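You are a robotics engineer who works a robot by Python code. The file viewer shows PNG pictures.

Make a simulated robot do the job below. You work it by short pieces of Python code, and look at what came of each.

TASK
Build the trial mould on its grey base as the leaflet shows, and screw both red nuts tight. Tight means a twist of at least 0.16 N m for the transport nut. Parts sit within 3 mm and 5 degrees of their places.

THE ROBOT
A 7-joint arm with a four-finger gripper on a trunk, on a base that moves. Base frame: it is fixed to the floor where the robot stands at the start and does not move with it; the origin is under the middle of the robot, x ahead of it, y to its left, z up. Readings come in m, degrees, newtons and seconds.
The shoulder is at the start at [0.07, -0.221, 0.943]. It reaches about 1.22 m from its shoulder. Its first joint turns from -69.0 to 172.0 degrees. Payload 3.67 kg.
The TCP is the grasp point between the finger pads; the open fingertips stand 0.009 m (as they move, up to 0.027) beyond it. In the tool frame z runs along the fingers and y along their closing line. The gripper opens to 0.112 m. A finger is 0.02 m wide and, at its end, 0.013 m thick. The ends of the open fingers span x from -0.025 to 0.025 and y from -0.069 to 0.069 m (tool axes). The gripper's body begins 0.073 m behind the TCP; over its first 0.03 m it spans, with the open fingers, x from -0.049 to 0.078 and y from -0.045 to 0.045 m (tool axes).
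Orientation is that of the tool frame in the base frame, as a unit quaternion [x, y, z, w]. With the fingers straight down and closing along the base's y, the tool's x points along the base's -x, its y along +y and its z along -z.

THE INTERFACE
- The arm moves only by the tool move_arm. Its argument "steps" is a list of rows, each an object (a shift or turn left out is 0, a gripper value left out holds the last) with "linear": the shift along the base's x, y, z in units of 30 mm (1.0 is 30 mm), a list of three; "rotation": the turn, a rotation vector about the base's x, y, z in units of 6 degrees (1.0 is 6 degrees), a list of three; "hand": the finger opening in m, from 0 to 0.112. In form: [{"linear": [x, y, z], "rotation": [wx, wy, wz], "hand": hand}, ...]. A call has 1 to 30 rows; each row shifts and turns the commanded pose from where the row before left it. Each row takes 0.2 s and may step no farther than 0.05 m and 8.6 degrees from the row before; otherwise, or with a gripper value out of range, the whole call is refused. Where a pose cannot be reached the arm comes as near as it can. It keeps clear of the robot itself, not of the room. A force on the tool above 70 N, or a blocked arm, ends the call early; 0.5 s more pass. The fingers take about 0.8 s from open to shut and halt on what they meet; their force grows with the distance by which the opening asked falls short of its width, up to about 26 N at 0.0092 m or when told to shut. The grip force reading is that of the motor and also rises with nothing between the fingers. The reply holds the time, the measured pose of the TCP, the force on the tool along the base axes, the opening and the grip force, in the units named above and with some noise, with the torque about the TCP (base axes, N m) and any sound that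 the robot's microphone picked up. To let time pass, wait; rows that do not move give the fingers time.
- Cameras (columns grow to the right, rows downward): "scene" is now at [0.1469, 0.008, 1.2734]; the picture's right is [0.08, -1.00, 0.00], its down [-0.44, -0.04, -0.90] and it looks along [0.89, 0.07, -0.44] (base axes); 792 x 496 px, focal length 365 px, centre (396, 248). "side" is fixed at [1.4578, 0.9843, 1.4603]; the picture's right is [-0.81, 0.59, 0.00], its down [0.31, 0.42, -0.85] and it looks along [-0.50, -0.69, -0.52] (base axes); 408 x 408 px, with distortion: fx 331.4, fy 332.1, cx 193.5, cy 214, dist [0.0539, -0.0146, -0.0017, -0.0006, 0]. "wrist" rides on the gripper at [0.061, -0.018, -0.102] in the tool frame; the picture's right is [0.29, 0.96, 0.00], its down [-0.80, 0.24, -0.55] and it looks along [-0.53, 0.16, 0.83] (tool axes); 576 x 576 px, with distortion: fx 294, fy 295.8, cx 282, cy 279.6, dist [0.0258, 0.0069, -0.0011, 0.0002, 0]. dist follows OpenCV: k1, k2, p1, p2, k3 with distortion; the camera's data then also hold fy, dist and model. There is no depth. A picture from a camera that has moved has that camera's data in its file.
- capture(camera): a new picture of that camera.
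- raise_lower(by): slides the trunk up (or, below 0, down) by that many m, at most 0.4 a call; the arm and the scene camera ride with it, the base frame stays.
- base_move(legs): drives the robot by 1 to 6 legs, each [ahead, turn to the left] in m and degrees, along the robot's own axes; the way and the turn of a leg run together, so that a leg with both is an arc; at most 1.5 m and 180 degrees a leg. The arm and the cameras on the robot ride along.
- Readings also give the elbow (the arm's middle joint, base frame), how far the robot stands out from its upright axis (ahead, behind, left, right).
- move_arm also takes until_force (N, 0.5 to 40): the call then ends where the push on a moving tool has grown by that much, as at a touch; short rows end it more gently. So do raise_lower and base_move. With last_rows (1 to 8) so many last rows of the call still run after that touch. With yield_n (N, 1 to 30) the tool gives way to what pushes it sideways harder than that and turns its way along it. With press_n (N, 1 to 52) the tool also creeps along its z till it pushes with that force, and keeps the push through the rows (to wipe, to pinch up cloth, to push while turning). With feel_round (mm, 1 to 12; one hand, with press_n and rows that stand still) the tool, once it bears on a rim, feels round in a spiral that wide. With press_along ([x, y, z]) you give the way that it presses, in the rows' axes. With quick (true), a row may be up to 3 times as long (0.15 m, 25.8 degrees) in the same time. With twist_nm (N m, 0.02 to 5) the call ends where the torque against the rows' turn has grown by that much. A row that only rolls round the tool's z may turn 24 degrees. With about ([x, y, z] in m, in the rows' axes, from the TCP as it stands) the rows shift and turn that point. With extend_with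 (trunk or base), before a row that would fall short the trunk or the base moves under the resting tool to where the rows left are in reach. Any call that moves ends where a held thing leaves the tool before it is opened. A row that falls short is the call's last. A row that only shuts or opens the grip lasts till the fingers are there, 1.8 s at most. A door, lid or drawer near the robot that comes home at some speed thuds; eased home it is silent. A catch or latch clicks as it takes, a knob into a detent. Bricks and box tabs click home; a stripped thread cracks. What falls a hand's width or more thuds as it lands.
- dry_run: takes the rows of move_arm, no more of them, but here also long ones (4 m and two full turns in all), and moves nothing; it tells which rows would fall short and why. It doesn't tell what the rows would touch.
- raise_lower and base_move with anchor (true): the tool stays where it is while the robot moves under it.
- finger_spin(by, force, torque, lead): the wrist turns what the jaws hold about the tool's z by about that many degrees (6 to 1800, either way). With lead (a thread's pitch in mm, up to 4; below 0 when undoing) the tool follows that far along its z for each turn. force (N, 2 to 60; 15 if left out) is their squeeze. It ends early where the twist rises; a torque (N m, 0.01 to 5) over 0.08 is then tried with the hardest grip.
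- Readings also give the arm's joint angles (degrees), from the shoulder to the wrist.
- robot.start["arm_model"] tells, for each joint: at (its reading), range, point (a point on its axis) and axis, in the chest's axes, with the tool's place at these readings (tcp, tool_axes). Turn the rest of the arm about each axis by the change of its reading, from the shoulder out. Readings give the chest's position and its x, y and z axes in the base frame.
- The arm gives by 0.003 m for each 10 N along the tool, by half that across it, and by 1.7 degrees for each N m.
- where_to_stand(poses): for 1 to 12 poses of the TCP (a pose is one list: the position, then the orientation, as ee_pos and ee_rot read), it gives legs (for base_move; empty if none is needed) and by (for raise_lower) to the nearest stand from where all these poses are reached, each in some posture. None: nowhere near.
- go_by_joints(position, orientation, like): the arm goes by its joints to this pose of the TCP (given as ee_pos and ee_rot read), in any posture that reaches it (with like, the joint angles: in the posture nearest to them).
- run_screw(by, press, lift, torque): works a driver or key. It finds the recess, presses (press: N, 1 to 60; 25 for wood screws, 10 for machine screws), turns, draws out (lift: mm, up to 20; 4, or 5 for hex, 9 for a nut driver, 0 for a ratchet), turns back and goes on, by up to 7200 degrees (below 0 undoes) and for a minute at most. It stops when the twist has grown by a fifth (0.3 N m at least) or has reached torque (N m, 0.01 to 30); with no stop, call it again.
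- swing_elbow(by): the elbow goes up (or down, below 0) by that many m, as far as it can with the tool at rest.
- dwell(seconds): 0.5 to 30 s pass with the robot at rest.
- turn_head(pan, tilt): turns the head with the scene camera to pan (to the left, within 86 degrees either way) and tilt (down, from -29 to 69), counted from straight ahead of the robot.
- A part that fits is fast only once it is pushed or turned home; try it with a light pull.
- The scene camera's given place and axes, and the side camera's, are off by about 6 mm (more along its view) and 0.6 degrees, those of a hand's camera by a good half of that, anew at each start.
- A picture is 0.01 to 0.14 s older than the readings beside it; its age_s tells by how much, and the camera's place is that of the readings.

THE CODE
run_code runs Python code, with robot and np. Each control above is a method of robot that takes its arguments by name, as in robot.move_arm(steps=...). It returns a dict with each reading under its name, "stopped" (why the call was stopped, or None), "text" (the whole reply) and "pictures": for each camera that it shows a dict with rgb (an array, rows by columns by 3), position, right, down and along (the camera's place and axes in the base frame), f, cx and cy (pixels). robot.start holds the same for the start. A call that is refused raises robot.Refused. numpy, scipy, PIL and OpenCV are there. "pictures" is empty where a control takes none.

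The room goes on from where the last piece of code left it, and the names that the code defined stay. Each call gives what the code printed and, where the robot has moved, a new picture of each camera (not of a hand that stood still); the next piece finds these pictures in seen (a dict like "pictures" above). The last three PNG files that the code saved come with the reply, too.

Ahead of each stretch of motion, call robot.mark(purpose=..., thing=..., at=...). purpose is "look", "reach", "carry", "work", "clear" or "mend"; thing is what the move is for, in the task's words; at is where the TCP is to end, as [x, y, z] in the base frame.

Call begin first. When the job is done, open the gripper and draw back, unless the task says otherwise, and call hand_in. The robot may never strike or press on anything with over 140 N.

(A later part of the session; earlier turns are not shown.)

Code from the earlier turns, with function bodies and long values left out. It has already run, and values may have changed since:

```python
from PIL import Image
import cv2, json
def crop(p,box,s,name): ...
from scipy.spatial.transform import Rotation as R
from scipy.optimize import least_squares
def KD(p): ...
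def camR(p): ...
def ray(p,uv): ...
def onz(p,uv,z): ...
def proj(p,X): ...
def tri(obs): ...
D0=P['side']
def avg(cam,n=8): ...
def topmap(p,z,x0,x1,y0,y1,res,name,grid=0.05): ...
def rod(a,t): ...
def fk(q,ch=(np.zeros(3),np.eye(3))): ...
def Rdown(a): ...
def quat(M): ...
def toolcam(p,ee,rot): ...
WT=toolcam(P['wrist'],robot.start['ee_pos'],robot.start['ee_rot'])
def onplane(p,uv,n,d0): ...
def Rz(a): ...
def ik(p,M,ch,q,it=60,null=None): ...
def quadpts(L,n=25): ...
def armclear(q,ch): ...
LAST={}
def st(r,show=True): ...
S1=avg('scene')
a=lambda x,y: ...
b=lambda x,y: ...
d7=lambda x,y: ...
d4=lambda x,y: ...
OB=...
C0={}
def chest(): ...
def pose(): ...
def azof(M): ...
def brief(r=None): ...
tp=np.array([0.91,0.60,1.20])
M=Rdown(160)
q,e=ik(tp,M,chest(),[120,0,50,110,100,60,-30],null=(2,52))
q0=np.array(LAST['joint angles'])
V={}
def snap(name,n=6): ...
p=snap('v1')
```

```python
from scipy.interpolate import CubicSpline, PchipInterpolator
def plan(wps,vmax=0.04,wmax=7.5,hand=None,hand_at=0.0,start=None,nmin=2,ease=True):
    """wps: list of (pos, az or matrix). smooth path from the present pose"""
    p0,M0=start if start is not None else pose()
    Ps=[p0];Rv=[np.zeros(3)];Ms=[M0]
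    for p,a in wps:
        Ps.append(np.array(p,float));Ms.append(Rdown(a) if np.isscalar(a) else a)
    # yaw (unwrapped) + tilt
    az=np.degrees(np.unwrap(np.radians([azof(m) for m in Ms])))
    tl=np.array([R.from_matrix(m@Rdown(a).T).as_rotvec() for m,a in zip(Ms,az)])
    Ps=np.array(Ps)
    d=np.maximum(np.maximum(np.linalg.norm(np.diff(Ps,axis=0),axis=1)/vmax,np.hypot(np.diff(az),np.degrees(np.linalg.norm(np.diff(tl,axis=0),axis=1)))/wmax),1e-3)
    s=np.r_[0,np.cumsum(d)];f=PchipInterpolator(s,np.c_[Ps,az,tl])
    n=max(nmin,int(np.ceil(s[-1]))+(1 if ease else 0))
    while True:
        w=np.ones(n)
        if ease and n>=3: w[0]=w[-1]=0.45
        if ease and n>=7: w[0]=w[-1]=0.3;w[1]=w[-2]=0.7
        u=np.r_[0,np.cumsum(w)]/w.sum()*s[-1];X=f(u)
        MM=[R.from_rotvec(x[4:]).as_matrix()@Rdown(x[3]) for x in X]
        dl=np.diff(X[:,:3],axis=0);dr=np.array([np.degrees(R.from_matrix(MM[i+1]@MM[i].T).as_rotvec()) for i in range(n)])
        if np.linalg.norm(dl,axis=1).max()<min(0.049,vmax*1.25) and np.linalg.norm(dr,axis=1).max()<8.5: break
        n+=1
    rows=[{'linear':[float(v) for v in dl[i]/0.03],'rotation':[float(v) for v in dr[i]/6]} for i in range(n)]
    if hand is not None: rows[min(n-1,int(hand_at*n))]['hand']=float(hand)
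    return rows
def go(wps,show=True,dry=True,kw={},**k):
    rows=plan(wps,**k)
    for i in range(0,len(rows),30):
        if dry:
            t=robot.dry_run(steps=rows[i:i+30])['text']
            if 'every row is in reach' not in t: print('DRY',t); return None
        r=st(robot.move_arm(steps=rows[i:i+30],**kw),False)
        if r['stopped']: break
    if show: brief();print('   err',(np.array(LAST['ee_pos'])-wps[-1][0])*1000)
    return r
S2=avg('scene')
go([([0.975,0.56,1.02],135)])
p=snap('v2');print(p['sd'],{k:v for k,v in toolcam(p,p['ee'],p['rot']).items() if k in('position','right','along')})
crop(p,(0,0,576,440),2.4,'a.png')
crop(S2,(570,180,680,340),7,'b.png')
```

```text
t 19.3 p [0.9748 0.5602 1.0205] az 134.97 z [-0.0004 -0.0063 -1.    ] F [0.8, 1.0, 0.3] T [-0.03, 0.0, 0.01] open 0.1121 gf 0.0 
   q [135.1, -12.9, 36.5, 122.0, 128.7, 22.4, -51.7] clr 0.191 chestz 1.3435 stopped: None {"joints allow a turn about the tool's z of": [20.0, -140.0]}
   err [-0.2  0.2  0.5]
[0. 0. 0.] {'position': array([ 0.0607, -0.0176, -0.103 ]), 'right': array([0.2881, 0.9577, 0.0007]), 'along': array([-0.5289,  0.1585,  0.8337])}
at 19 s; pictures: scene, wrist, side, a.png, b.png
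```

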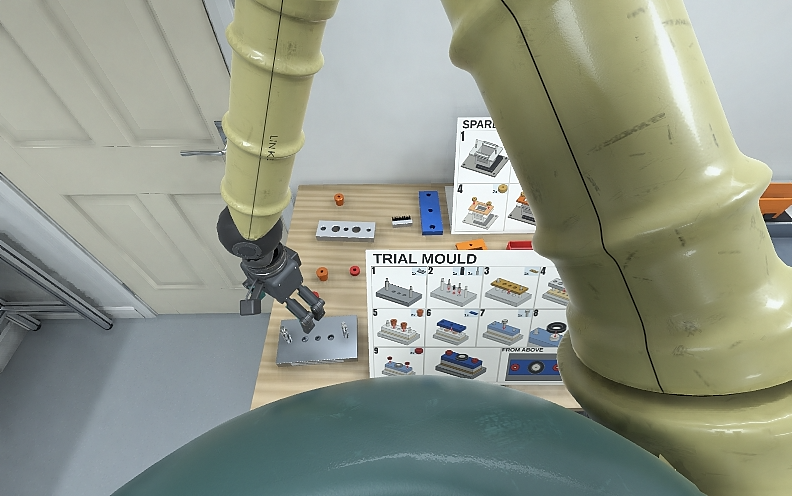

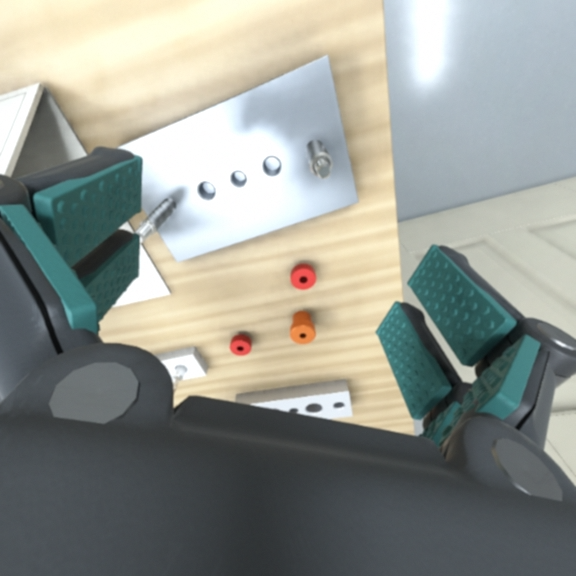

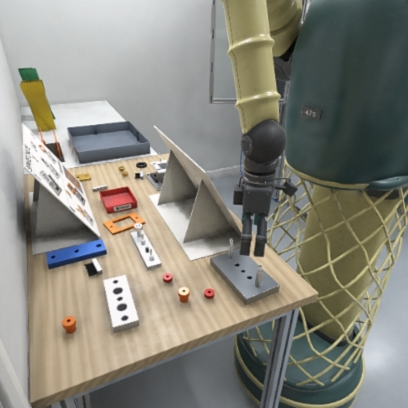

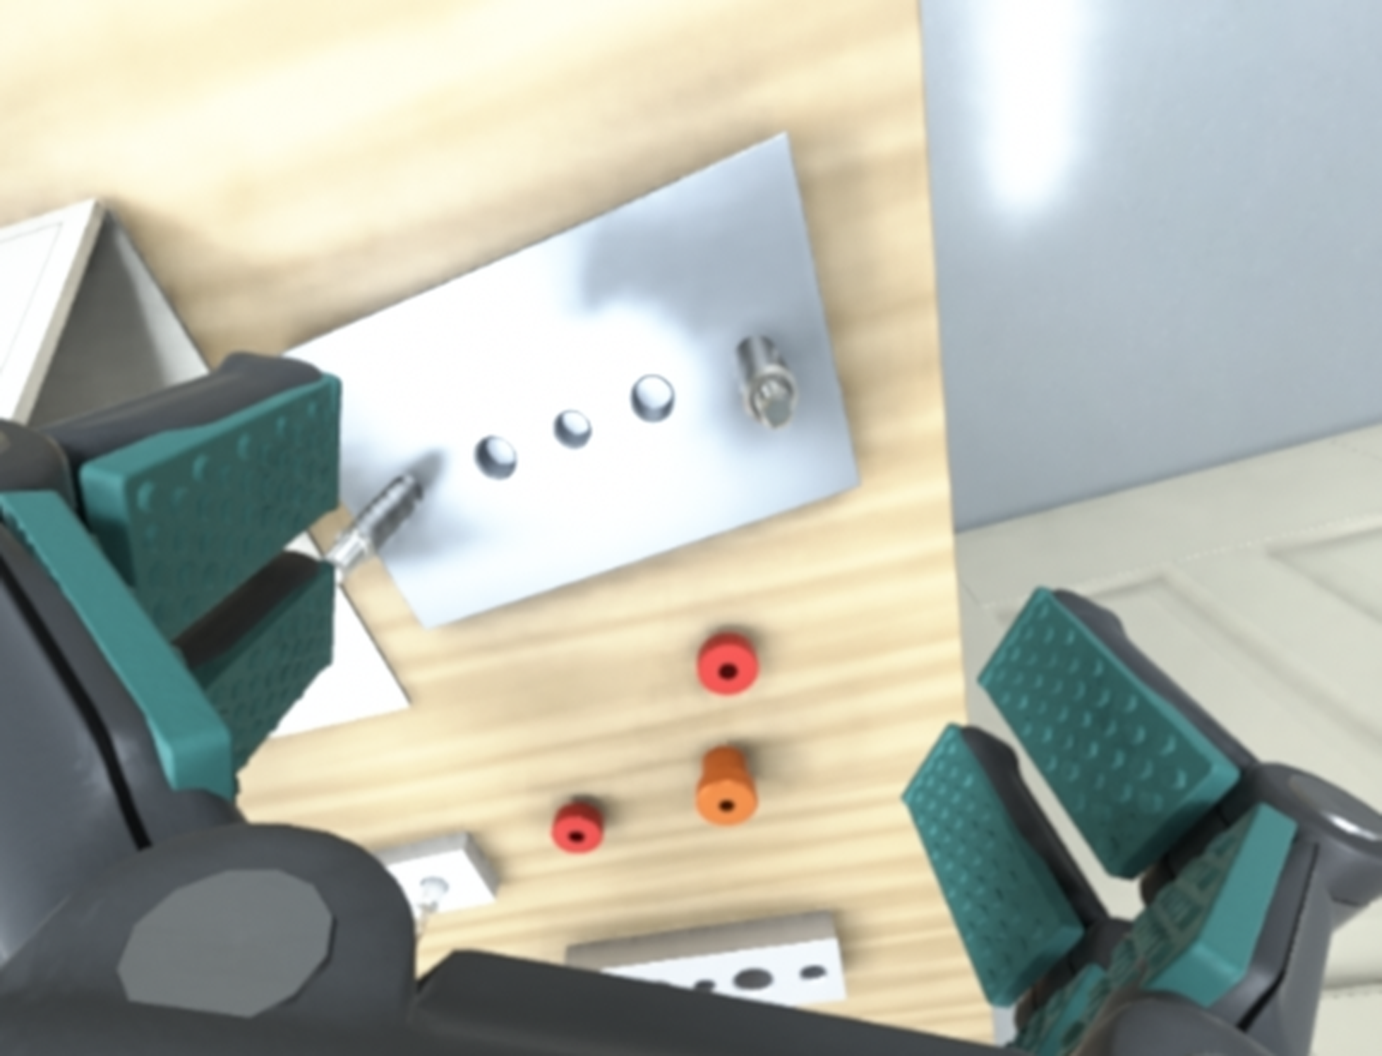

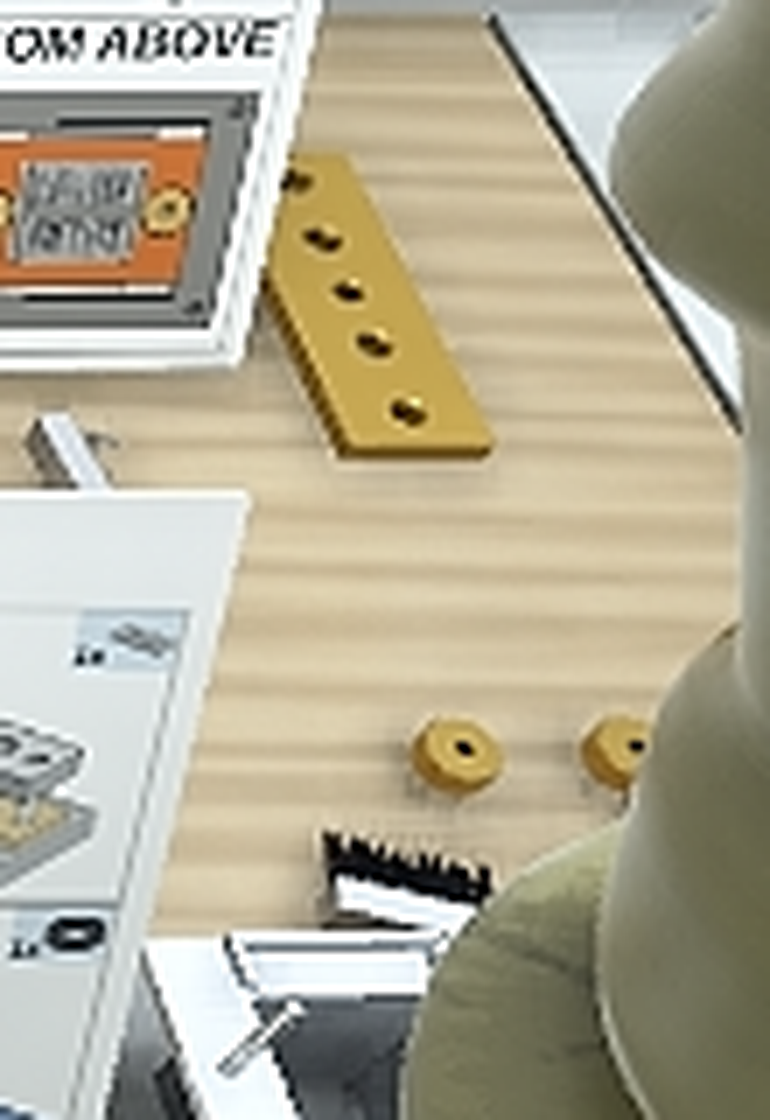

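```python
go([([1.07,0.52,0.985],100)])
p=snap('v3');print({k:v for k,v in toolcam(p,p['ee'],p['rot']).items() if k in('position','right','along')})
crop(p,(0,0,576,440),2.4,'a.png')
go([([1.125,0.45,0.98],86),([1.137,0.375,0.975],79)],hand=0.05,hand_at=0.3)
p=snap('v4');print({k:v for k,v in toolcam(p,p['ee'],p['rot']).items() if k in('position','right','along')})
crop(p,(0,0,576,440),2.4,'b.png')
```

```text
t 21.5 p [1.0697 0.519  0.9858] az 100.07 z [-0.0026 -0.0031 -1.    ] F [0.2, -0.1, -0.6] T [0.0, 0.0, 0.0] open 0.1121 gf 0.1 
   q [128.3, -8.7, 29.4, 113.2, 132.2, 24.4, -30.3] clr 0.150 chestz 1.3433 stopped: None {"joints allow a turn about the tool's z of": [60.0, -160.0]}
   err [-0.3 -1.   0.8]
{'position': array([ 0.0623, -0.0181, -0.1021]), 'right': array([ 0.287 ,  0.958 , -0.0004]), 'along': array([-0.5311,  0.1595,  0.8323])}
t 23.9 p [1.1367 0.3752 0.9736] az 78.81 z [ 0.0074  0.0035 -1.    ] F [-0.6, -0.9, 0.0] T [-0.02, 0.0, 0.0] open 0.0502 gf 0.0 
   q [126.8, 1.5, 18.9, 111.6, 134.8, 22.7, -26.4] clr 0.150 chestz 1.3438 stopped: None {"joints allow a turn about the tool's z of": [220.0, -160.0]}
   err [-0.3  0.2 -1.4]
{'position': array([ 0.0636, -0.0182, -0.1023]), 'right': array([ 0.2868,  0.958 , -0.0018]), 'along': array([-0.5309,  0.1606,  0.8321])}
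at 24 s; pictures: scene, wrist, side, a.png, b.png
```

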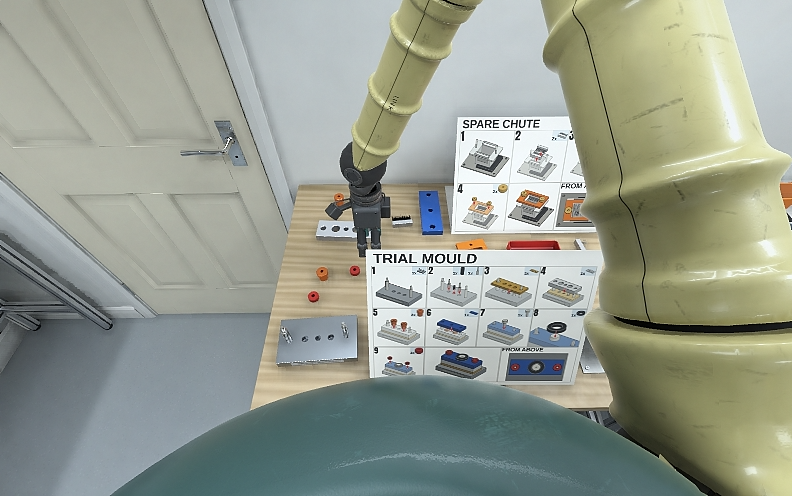

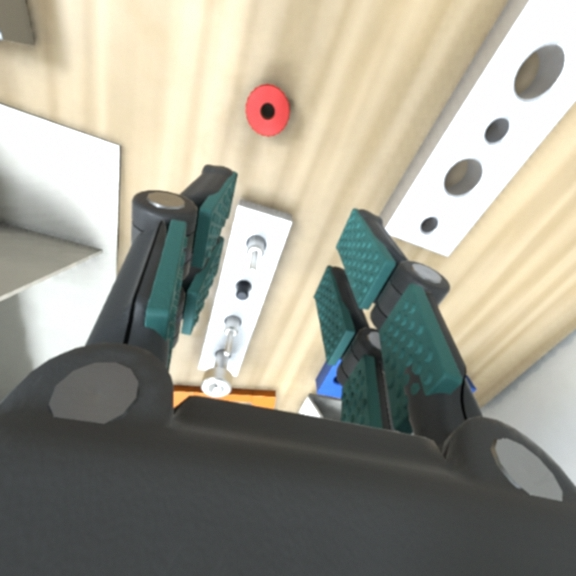

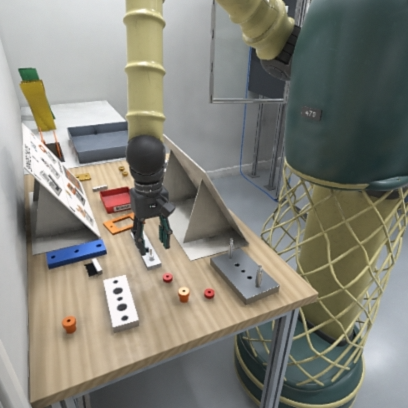

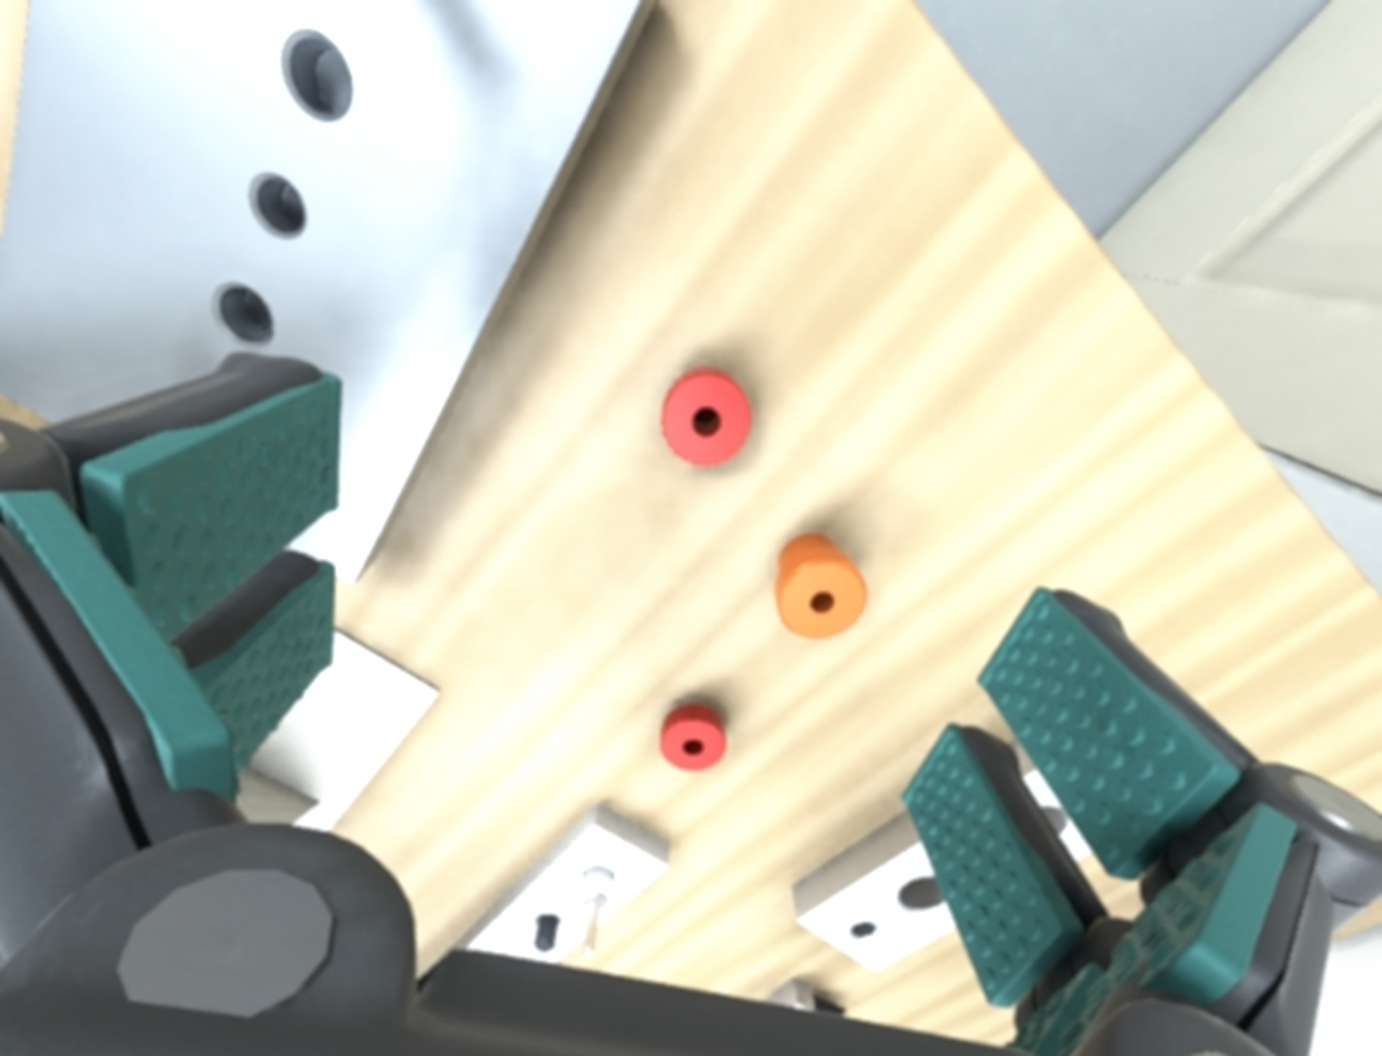

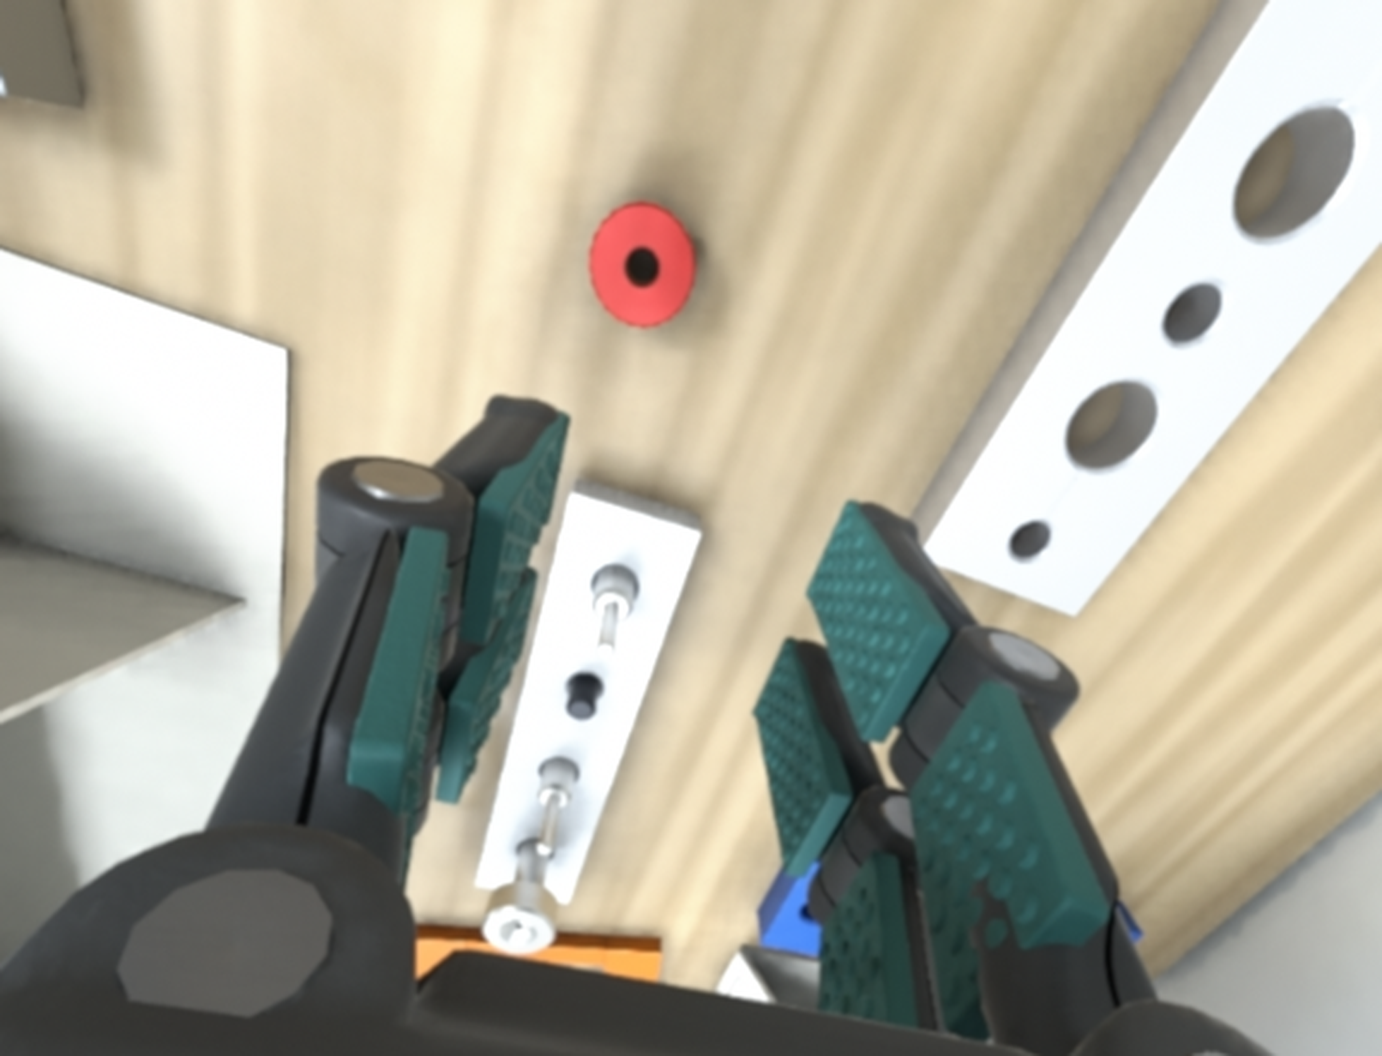

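```python
from scipy.ndimage import map_coordinates, gaussian_filter1d
def samp(p,uv):
    im=p['rgb'].astype(float)
    return np.stack([map_coordinates(im[...,c],[uv[:,1],uv[:,0]],order=3,mode='nearest') for c in range(3)],-1)
def fitc(p,c,r,band=0.0015,angs=None,it=3,sign=0,fixr=False,chan=None):
    c=np.array(c,float)
    th=np.radians(np.arange(0,360,6) if angs is None else np.array(angs,float))
    for k in range(it):
        rs=r+np.linspace(-band,band,41)
        X=c+np.stack([np.cos(th)[:,None]*rs,np.sin(th)[:,None]*rs,0*th[:,None]*rs],-1)
        I=samp(p,proj(p,X.reshape(-1,3))).reshape(len(th),41,3)
        G=np.gradient(gaussian_filter1d(I,1.0,axis=1),axis=1)
        g=np.linalg.norm(G,axis=2) if sign==0 else sign*(G@np.array(chan if chan is not None else [1,1,1.]))
        j=g[:,2:-2].argmax(1)+2;ii=np.arange(len(th))
        den=g[ii,j-1]-2*g[ii,j]+g[ii,j+1];off=np.clip(0.5*(g[ii,j-1]-g[ii,j+1])/np.where(np.abs(den)<1e-9,-1,den),-1,1)
        re=rs[j]+off*(rs[1]-rs[0]);E=c[:2]+np.c_[np.cos(th),np.sin(th)]*re[:,None]
        w=np.sqrt(np.clip(g[ii,j]/np.median(g[ii,j]),0,1))*((j>2)&(j<38))
        f=lambda x:w*(np.linalg.norm(E-x[:2],axis=1)-(r if fixr else x[2]))*1000
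        s=least_squares(f,np.r_[c[:2],r],loss='cauchy',f_scale=0.12,x_scale=1e-3)
        c[:2]=s.x[:2]; r=r if fixr else s.x[2]; band=max(band*0.7,0.0009)
    return c,r,float(np.median(np.abs(s.fun)))
def tiles(items,name,half=22,s=6,cols=6):
    ts=[]
    for p,circs,lab in items:
        uv=proj(p,circs[0][0])[0];x0,y0=int(round(uv[0]))-half,int(round(uv[1]))-half
        im=np.array(Image.fromarray(p['rgb']).crop((x0,y0,x0+2*half,y0+2*half)).resize((2*half*s,2*half*s),Image.BICUBIC))
        for c,r in circs:
            th=np.linspace(0,2*np.pi,40);U=(proj(p,np.array(c)+np.c_[np.cos(th),np.sin(th),0*th]*r)-[x0,y0]+.5)*s-.5
            for u in U: cv2.circle(im,(int(round(u[0])),int(round(u[1]))),1,(0,255,0),-1)
        cv2.putText(im,lab,(2,14),0,0.5,(255,0,255),1);ts.append(im)
    while len(ts)%min(cols,len(items)): ts.append(0*ts[0])
    c=min(cols,len(items));Image.fromarray(np.vstack([np.hstack(ts[i:i+c]) for i in range(0,len(ts),c)])).save(name)
FE={'holeL':(0.889,0.0072),'holeM':(0.889,0.0062),'holeR':(0.889,0.0072),'nut1':(0.883,0.0038),'nut2':(0.883,0.0038),'cu1':(0.897,0.0034),'wMid':(0.888,0.006),'wSm':(0.888,0.0053),'wI2':(0.888,0.011),'wI1':(0.888,0.011),'wBig':(0.888,0.0073)}
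IN={'v1':{'holeL':(606,443),'holeM':(557,438),'holeR':(508,433),'nut1':(586,607),'nut2':(445,677),'cu1':(553,688),'wSm':(408,804),'wI2':(450,810),'wMid':(485,816),'wI1':(519,821),'wBig':(560,828)},
'v2':{'holeL':(652,398),'holeM':(573,429),'holeR':(496,457),'nut1':(728,671),'nut2':(576,836),'cu1':(727,805),'wI1':(753,979),'wBig':(813,972)},
'v3':{'holeL':(317,76),'holeM':(278,206),'holeR':(243,312),'nut1':(706,421),'nut2':(693,747),'cu1':(822,602),'wSm':(863,929)},
'v4':{'nut2':(642,267),'wSm':(1029,541),'wI2':(1111,424),'wMid':(1192,314),'wI1':(1294,173)}}
OBSV={};it=[]
for v,fs in IN.items():
    p=V[v]
    for k,uv in fs.items():
        c,r,e=fitc(p,onz(p,(uv[0]/2.4-.5,uv[1]/2.4-.5),FE[k][0]),FE[k][1],band=0.002,sign=1)
        OBSV[v,k]=proj(p,c)[0];print(v,k,c,'r %.2f e %.2f'%(r*1e3,e));it.append((p,[(c,r)],v+k))
tiles(it,'a.png',cols=7,s=4,half=25)
crop(V['v4'],(185,190,315,405),6,'b.png')
t,Rm,_,_=fk(LAST['joint angles'],chest());print(t,Rm[:,2],LAST['ee_pos'],LAST['chest position'],LAST['chest axes'],toolcam(V['v4'],t,quat(Rm))['position'])
```

```text
v1 holeL [0.9616 0.5581 0.889 ] r 6.86 e 0.07
v1 holeM [0.9573 0.5304 0.889 ] r 5.74 e 0.08
v1 holeR [0.9533 0.503  0.889 ] r 6.81 e 0.04
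v1 nut1 [1.0696 0.5321 0.883 ] r 3.22 e 0.08
v1 nut2 [1.1213 0.4247 0.883 ] r 3.18 e 0.13
v1 cu1 [1.1248 0.5039 0.897 ] r 2.83 e 0.05
v1 wSm [1.2358 0.369  0.888 ] r 4.33 e 0.17
v1 wI2 [1.2451 0.4011 0.888 ] r 10.45 e 0.16
v1 wMid [1.2527 0.4275 0.888 ] r 4.85 e 0.28
v1 wI1 [1.2602 0.4541 0.888 ] r 10.13 e 0.29
v1 wBig [1.2693 0.4868 0.888 ] r 6.02 e 0.13
v2 holeL [0.9615 0.558  0.889 ] r 7.14 e 0.06
v2 holeM [0.9575 0.5305 0.889 ] r 6.08 e 0.05
v2 holeR [0.9533 0.503  0.889 ] r 7.07 e 0.10
v2 nut1 [1.0691 0.5324 0.883 ] r 3.69 e 0.02
v2 nut2 [1.1205 0.4258 0.883 ] r 3.37 e 0.05
v2 cu1 [1.1236 0.5043 0.897 ] r 3.03 e 0.04
v2 wI1 [1.2577 0.4557 0.888 ] r 10.43 e 0.30
v2 wBig [1.2663 0.4876 0.888 ] r 6.26 e 0.38
v3 holeL [0.9636 0.5592 0.889 ] r 7.16 e 0.03
v3 holeM [0.9593 0.5318 0.889 ] r 6.21 e 0.04
v3 holeR [0.9559 0.505  0.889 ] r 6.10 e 0.06
v3 nut1 [1.0716 0.5337 0.883 ] r 3.94 e 0.03
v3 nut2 [1.1226 0.4274 0.883 ] r 3.65 e 0.05
v3 cu1 [1.1259 0.5058 0.897 ] r 3.49 e 0.03
v3 wSm [1.2365 0.3725 0.888 ] r 5.14 e 0.10
v4 nut2 [1.1252 0.4263 0.883 ] r 4.00 e 0.03
v4 wSm [1.2395 0.3704 0.888 ] r 5.45 e 0.02
v4 wI2 [1.2484 0.4022 0.888 ] r 10.92 e 0.05
v4 wMid [1.2558 0.4284 0.888 ] r 6.12 e 0.03
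v4 wI1 [1.2632 0.4546 0.888 ] r 10.94 e 0.05
[1.1359 0.3757 0.9748] [ 0.0079  0.0019 -1.    ] [1.1367, 0.3752, 0.9736] [0.4788, 0.4555, 1.3438] [[0.9999, -0.0146, -0.0002], [0.0146, 0.9999, 0.0001], [0.0002, -0.0001, 1.0]] [ 0.0631 -0.0173 -0.1012]
at 24 s; pictures: a.png, b.png
```

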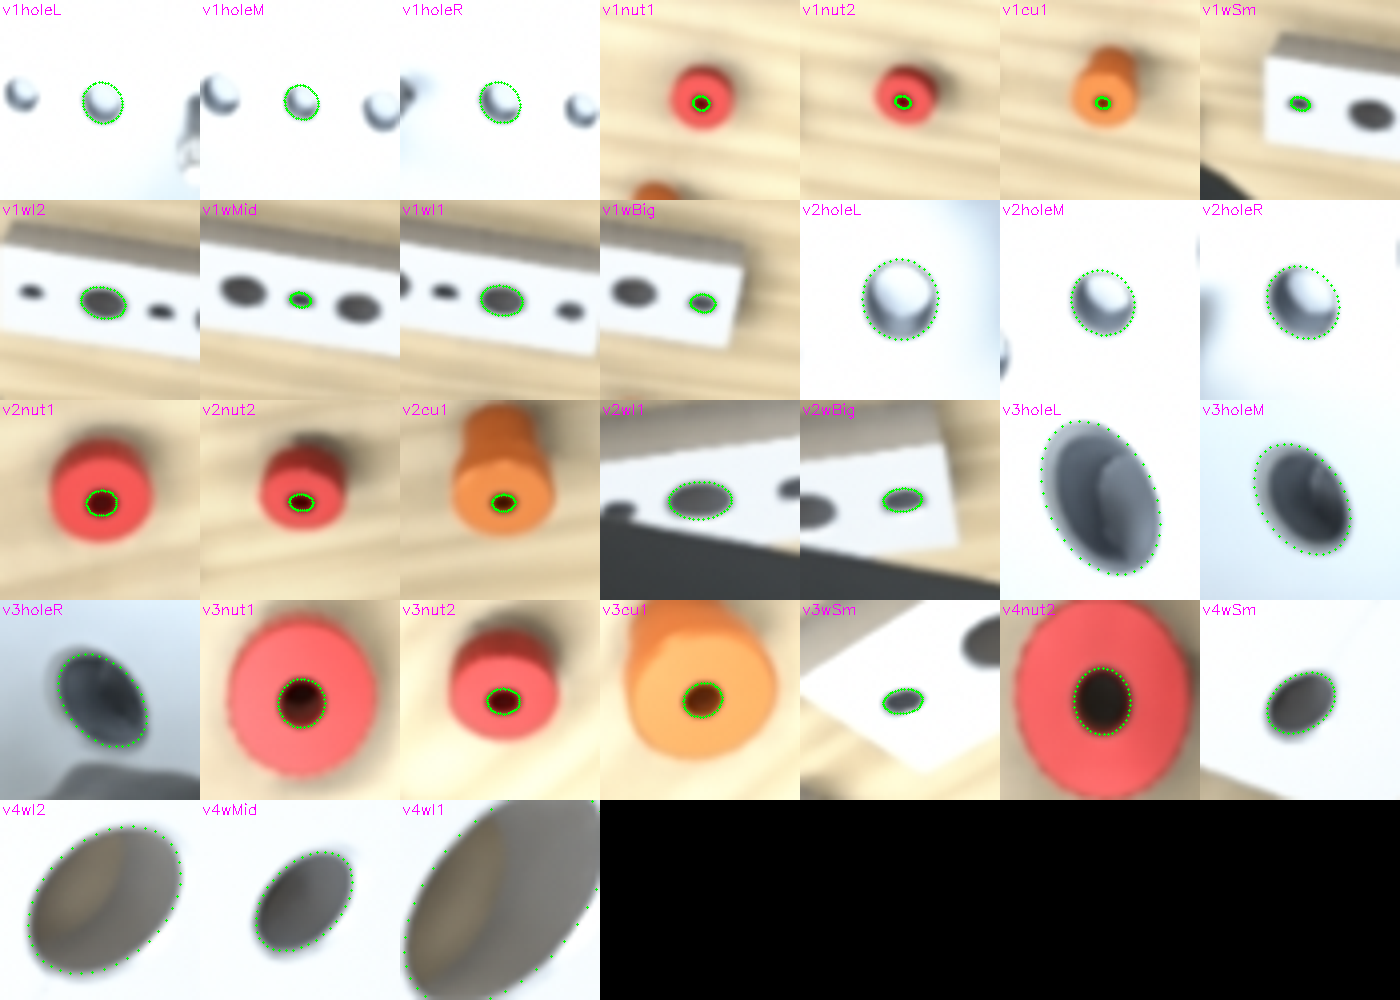

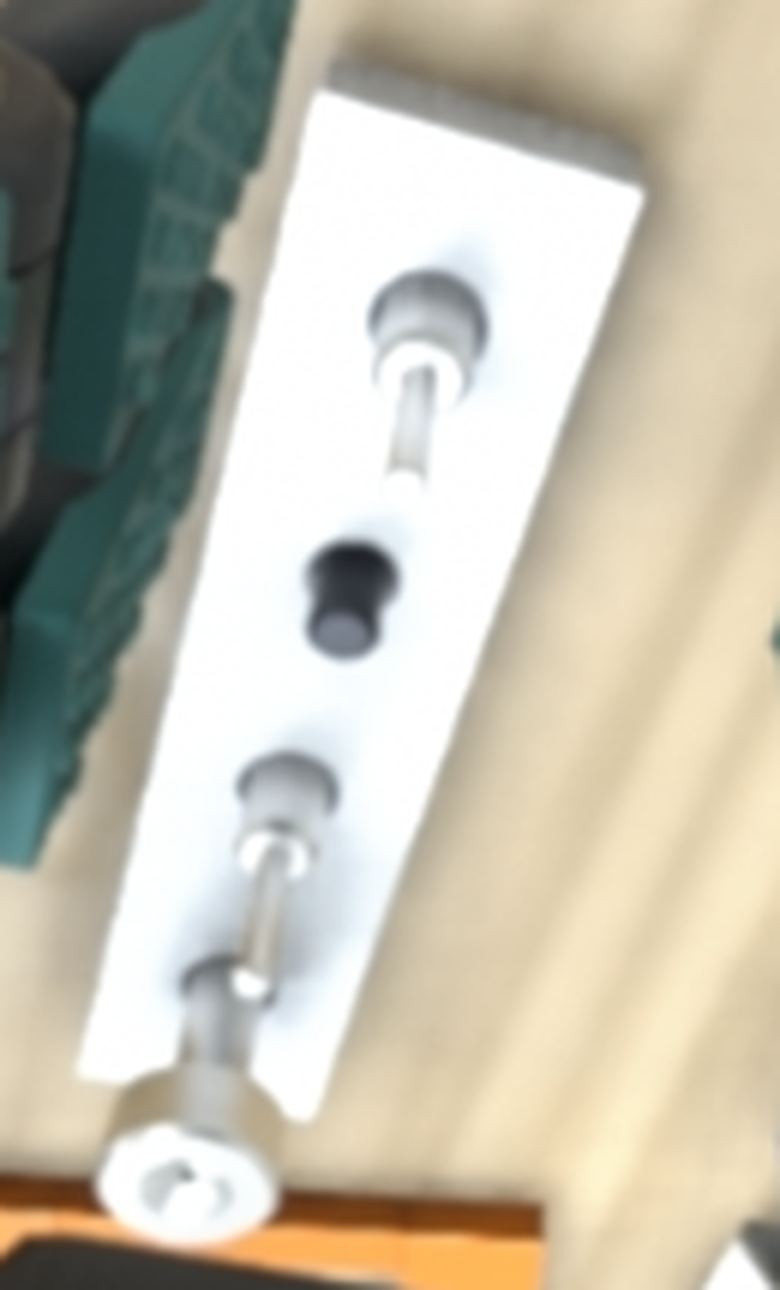

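```python
p=V['v3'];c,r,e=fitc(p,[0.9552,0.5045,0.889],0.0072,band=0.0007,sign=1,fixr=True);OBSV['v3','holeR']=proj(p,c)[0];print(c,r,e)
for k in [('v2','wI1'),('v2','wBig')]: OBSV.pop(k,None)
Rc0=camR(WT);tc0=np.array([0.061,-0.018,-0.102])
def mk(p,pos,Rm):
    q=dict(p);q['position']=pos;q['right'],q['down'],q['along']=Rm.T;return q
def toolpose(p,src):
    if src=='cam':
        M=camR(p)@Rc0.T;return np.array(p['position'])-M@tc0,M
    return p['ee'],R.from_quat(p['rot']).as_matrix()
def BA(src,sp=0.0002,sr=0.03,verbose=True):
    ks=sorted({k for v,k in OBSV});vs=sorted({v for v,k in OBSV})
    X0=np.array([[onz(V[v],uv,FE[k][0]) for (v,kk),uv in OBSV.items() if kk==k][-1] for k in ks])
    def un(x): return x[:3],x[3:6],x[6:6+6*len(vs)].reshape(-1,6),X0+x[6+6*len(vs):].reshape(-1,3)
    def f(x):
        dt,dr,dv,X=un(x);res=[]
        for i,v in enumerate(vs):
            t,M=toolpose(V[v],src);t=t+dv[i,:3];M=R.from_rotvec(dv[i,3:]).as_matrix()@M
            q=mk(V[v],t+M@(tc0+dt),M@R.from_rotvec(dr).as_matrix()@Rc0)
            kk=[k for k in ks if (v,k) in OBSV]
            res+=list(((proj(q,X[[ks.index(k) for k in kk]])-[OBSV[v,k] for k in kk])/0.15).ravel())
        return np.r_[res,dt/0.004,dr/0.008,dv[:,:3].ravel()/sp,dv[:,3:].ravel()/np.radians(sr)]
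    s=least_squares(f,np.zeros(6+6*len(vs)+3*len(ks)),x_scale=1e-3)
    dt,dr,dv,X=un(s.x);sd=np.sqrt(np.diag(np.linalg.inv(s.jac.T@s.jac)))
    print(src,'cost',2*s.cost,'n',2*len(OBSV)-3*len(ks),'dt',dt*1e3,sd[:3]*1e3,'dr',np.degrees(dr))
    if verbose:
        print(np.c_[dv[:,:3]*1e3,np.degrees(dv[:,3:])]);print({k:x.round(4).tolist() for k,x in zip(ks,X)})
BA('cam',0.00002,0.003);BA('ee',0.00002,0.003);BA('cam',0.0005,0.1);BA('ee',0.0005,0.1)
for v in V:
    t,M=toolpose(V[v],'cam');t2,M2=toolpose(V[v],'ee');print(v,(t-t2)*1e3,np.degrees(R.from_matrix(M@M2.T).as_rotvec()))
```

```text
[0.955  0.5043 0.889 ] 0.0072 0.030895756310371614
code17:24: RuntimeWarning: invalid value encountered in sqrt
  dt,dr,dv,X=un(s.x);sd=np.sqrt(np.diag(np.linalg.inv(s.jac.T@s.jac)))
cam cost 22.586932881637562 n 25 dt [-1.528   1.0544 -1.7407] [0.6745 0.4134 3.9646] dr [ 0.3136  0.1168 -0.4962]
[[ 0.0003 -0.0036 -0.0008 -0.0003  0.0002  0.0003]
 [ 0.0024  0.0046  0.0004  0.0002 -0.0001  0.0004]
 [-0.0038  0.0023  0.0001  0.      0.     -0.0007]
 [ 0.0011 -0.0033  0.0003 -0.0001 -0.     -0.    ]]
{'cu1': [1.1287, 0.5038, 0.8937], 'holeL': [0.9628, 0.5572, 0.8884], 'holeM': [0.9588, 0.5294, 0.8887], 'holeR': [0.9549, 0.5018, 0.889], 'nut1': [1.0727, 0.5319, 0.88], 'nut2': [1.125, 0.4249, 0.8814], 'wBig': [1.1688, 0.5171, 0.9892], 'wI1': [1.2658, 0.4549, 0.8849], 'wI2': [1.2508, 0.4013, 0.8853], 'wMid': [1.2582, 0.4281, 0.8853], 'wSm': [1.2429, 0.3683, 0.8838]}
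ee cost 32.35302706768788 n 25 dt [-3.6104  0.3131 -0.8254] [0.6766 0.4099 3.9565] dr [0.2438 0.0175 0.4005]
[[ 0.0025 -0.0025  0.001  -0.0003 -0.0003  0.0006]
 [-0.0019  0.0059 -0.0038  0.0005  0.0004  0.0004]
 [-0.0028 -0.0035  0.0022 -0.0002 -0.0001 -0.001 ]
 [ 0.0022  0.0002  0.0006 -0.     -0.0001 -0.    ]]
{'cu1': [1.1272, 0.4994, 0.8946], 'holeL': [0.9633, 0.5546, 0.8891], 'holeM': [0.959, 0.5271, 0.8893], 'holeR': [0.9548, 0.4997, 0.8896], 'nut1': [1.072, 0.5281, 0.881], 'nut2': [1.1231, 0.4203, 0.8812], 'wBig': [1.7327, 0.3482, 0.4288], 'wI1': [1.2633, 0.4483, 0.8849], 'wI2': [1.248, 0.3952, 0.8849], 'wMid': [1.2555, 0.4218, 0.8851], 'wSm': [1.2395, 0.3626, 0.8838]}
cam cost 5.4994464339769955 n 25 dt [-0.7337  1.4034 -0.2683] [1.6698 1.6886 3.9938] dr [ 0.1348 -0.013  -0.3309]
[[ 0.0364 -0.2274 -0.0568 -0.0284  0.0143  0.0359]
 [ 0.0592  0.2686  0.0118  0.0084 -0.0069  0.0165]
 [-0.0266  0.2117  0.0316  0.0112 -0.0148 -0.058 ]
 [-0.069  -0.2529  0.0134 -0.0124  0.006   0.0207]]
{'cu1': [1.1294, 0.5042, 0.8926], 'holeL': [0.9635, 0.5582, 0.8863], 'holeM': [0.9594, 0.5304, 0.8866], 'holeR': [0.9554, 0.5027, 0.887], 'nut1': [1.0736, 0.5325, 0.8785], 'nut2': [1.1258, 0.4248, 0.8796], 'wBig': [1.2396, 0.4978, 0.919], 'wI1': [1.2673, 0.4545, 0.883], 'wI2': [1.2523, 0.4007, 0.8831], 'wMid': [1.2597, 0.4276, 0.8833], 'wSm': [1.2435, 0.368, 0.883]}
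ee cost 6.742314217768781 n 25 dt [-2.1535 -0.4304  0.0612] [1.6684 1.6803 3.9921] dr [0.2136 0.0371 0.0729]
[[-0.0644 -0.0008  0.0726 -0.0192 -0.0162  0.0858]
 [ 0.1372  0.0581  0.0232  0.011   0.0349  0.0297]
 [-0.0896 -0.1675 -0.0373 -0.0116 -0.0262 -0.1151]
 [ 0.0168  0.1102 -0.0585  0.0094  0.0016 -0.0032]]
{'cu1': [1.1269, 0.5009, 0.893], 'holeL': [0.9622, 0.5554, 0.8873], 'holeM': [0.9581, 0.5279, 0.8876], 'holeR': [0.9539, 0.5004, 0.888], 'nut1': [1.0714, 0.5293, 0.8791], 'nut2': [1.1229, 0.422, 0.8801], 'wBig': [1.2534, 0.4892, 0.9021], 'wI1': [1.2634, 0.4509, 0.8833], 'wI2': [1.2483, 0.3975, 0.8834], 'wMid': [1.2557, 0.4242, 0.8835], 'wSm': [1.2393, 0.3651, 0.8834]}
v1 [0.0593 0.5226 1.6473] [-0.0914 -0.0581 -0.0441]
v2 [0.2468 0.0254 0.8298] [ 0.0527  0.1137 -0.0952]
v3 [-0.4259  1.1928  0.1338] [-0.0008 -0.0622 -0.159 ]
v4 [0.3428 2.5627 0.3669] [-0.0247 -0.1439 -0.171 ]
at 24 s; pictures: none, as the robot has not moved
```

```python
def ptiles(items,name,half=12,s=14,cols=4):
    ts=[]
    for p,uv,lab in items:
        uvs=np.atleast_2d(uv);x0,y0=int(round(uvs[0][0]))-half,int(round(uvs[0][1]))-half
        im=np.array(Image.fromarray(p['rgb']).crop((x0,y0,x0+2*half,y0+2*half)).resize((2*half*s,2*half*s),Image.BICUBIC))
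        for u in (uvs-[x0,y0]+.5)*s-.5: cv2.drawMarker(im,(int(round(u[0])),int(round(u[1]))),(255,0,0),cv2.MARKER_CROSS,11,1)
        cv2.putText(im,lab+' %.1f,%.1f'%tuple(uvs[0]),(2,14),0,0.5,(255,0,255),1);ts.append(im)
    c=min(cols,len(items))
    while len(ts)%c: ts.append(0*ts[0])
    Image.fromarray(np.vstack([np.hstack(ts[i:i+c]) for i in range(0,len(ts),c)])).save(name)
def fitline(p,a,b,band=2.5,n=20,trim=0.15,chan=None):
    a=np.array(a,float);b=np.array(b,float);d=(b-a)/np.linalg.norm(b-a);nn=np.array([-d[1],d[0]])
    s=np.linspace(trim,1-trim,n);o=np.linspace(-band,band,51)
    U=(a+(b-a)*s[:,None])[:,None]+o[None,:,None]*nn
    I=(np.clip(samp(p,U.reshape(-1,2)),0,255)/255).reshape(n,51,3)**2.2
    G=np.gradient(gaussian_filter1d(I,3,axis=1),axis=1)
    g=np.linalg.norm(G,axis=2) if chan is None else np.abs(G@np.array(chan,float))
    E=U[np.arange(n),g.argmax(1)]
    vx,vy,x0,y0=cv2.fitLine(E.astype(np.float32),cv2.DIST_HUBER,0.3,0.001,0.001).ravel()
    return np.array([x0,y0],float),np.array([vx,vy],float),E
def isect(l1,l2):
    t=np.linalg.solve(np.c_[l1[1],-l2[1]],l2[0]-l1[0]);return l1[0]+l1[1]*t[0]
g=lambda x,y:np.array([x/2.4-.5,y/2.4-.5])
# silhouette edges of the pads: (view, side, kind, x, from, to)
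ED=[('v3',-1,'tip',0,(341,380),(339,506)),('v3',-1,'tip',0,(334,566),(332,662)),('v3',1,'tip',0,(1042,588),(978,680)),('v3',1,'tip',0,(951,725),(903,798)),
('v3',-1,'b',0,(339,508),(290,547)),('v3',-1,'-a',0,(332,664),(275,728)),('v3',1,'b',0,(978,682),(1025,755)),('v2',1,'b',0,(978,682),(1112,873)),('v2',1,'-a',0,(903,800),(988,995)),
('v2',1,'tip',0,(1042,588),(978,680)),('v2',1,'tip',0,(951,725),(903,798)),('v2',-1,'tip',0,(341,380),(339,506)),
('v4',1,'tip',0,(849,501),(807,592)),('v4',1,'tip',0,(788,639),(753,712)),('v4',1,'b',0,(807,594),(866,733)),('v4',1,'-a',0,(753,714),(785,865)),('v4',-1,'tip',0,(571,418),(551,515)),('v4',-1,'tip',0,(538,572),(524,645))]
EL=[(v,s,k,fitline(V[v],g(*a_),g(*b_))) for v,s,k,_,a_,b_ in ED]
CN=[('v3',-1,'a',(341.5,376)),('v3',-1,'-b',(334.5,562)),('v3',1,'a',(1042.5,586.5)),('v3',1,'-b',(951.5,723.5)),('v4',1,'a',(849.5,500)),('v4',1,'-b',(788.5,638)),('v4',-1,'a',(571.5,416)),('v4',-1,'-b',(538.5,570))]
def fingres(q,a_,b_,zt):
    res=[]
    for v,s,k,l in EL:
        y=s*V[v]['open']/2;z=zt[v]
        if k=='tip': A,B=proj(q,[[0.025,y,z],[-0.025,y,z]])
        else:
            x={'b':b_,'-a':-a_}[k];A,B=proj(q,[[x,y,z],[x,y,z-0.04]])
        d=(B-A)/np.linalg.norm(B-A);nn=np.array([-d[1],d[0]])
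        for E in (l[2][0],l[2][-1]):
            e=l[0]+l[1]*((E-l[0])@l[1]);res.append((e-A)@nn/0.3)
    for v,s,k,uv in CN: res+=list((proj(q,[[{'a':a_,'-b':-b_}[k],s*V[v]['open']/2,zt[v]]])[0]-g(*uv))/0.8)
    return np.array(res)
def f(x):
    q=mk(WT,tc0+x[:3],R.from_rotvec(x[3:6]).as_matrix()@Rc0)
    return np.r_[fingres(q,x[6],x[7],{'v2':x[8],'v3':x[8],'v4':x[9]}),(x[8]-0.009)/0.0003,(x[6]-0.025)/0.0005,(x[7]-0.005)/0.0005]
s=least_squares(f,np.r_[np.zeros(6),0.025,0.005,0.009,0.024],x_scale=1e-3);sd=np.sqrt(np.diag(np.linalg.inv(s.jac.T@s.jac)))
print(s.x[:3]*1e3,sd[:3]*1e3,np.degrees(s.x[3:6]),np.degrees(sd[3:6]),s.x[6:]*1e3,s.fun.round(1))
q=mk(WT,tc0+s.x[:3],R.from_rotvec(s.x[3:6]).as_matrix()@Rc0)
ptiles([(V[v],proj(q,[[x,sg*V[v]['open']/2,z]])[0],v) for v,z in(('v3',s.x[8]),('v4',s.x[9])) for sg in(-1,1) for x in (s.x[6],s.x[7],-s.x[7],-s.x[6])],'a.png',s=12)
```

```text
[-3.307  -0.781   4.4268] [0.2602 0.3022 0.3501] [-0.6671  0.2249 -0.4062] [0.1108 0.1424 0.0714] [24.1507  5.152   9.     25.1906] [ 1.  -0.3 -1.8 -2.3  0.3  0.5 -0.2 -0.7 -0.4  1.8 -1.2  1.8  1.9  1.8  2.   0.8  2.6  1.3  0.4  0.6 -0.1 -0.7  1.  -1.   1.6  0.9  0.1 -0.6 -1.2 -4.4 -2.1
 -4.8  2.3  1.3 -0.1 -0.7  1.2 -0.3  0.9 -0.4 -2.8  0.  -1.2 -1.7 -1.   0.3 -1.3 -1.1  1.3 -0.4  1.  -0.3 -0.  -1.7  0.3]
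at 24 s; pictures: a.png
```

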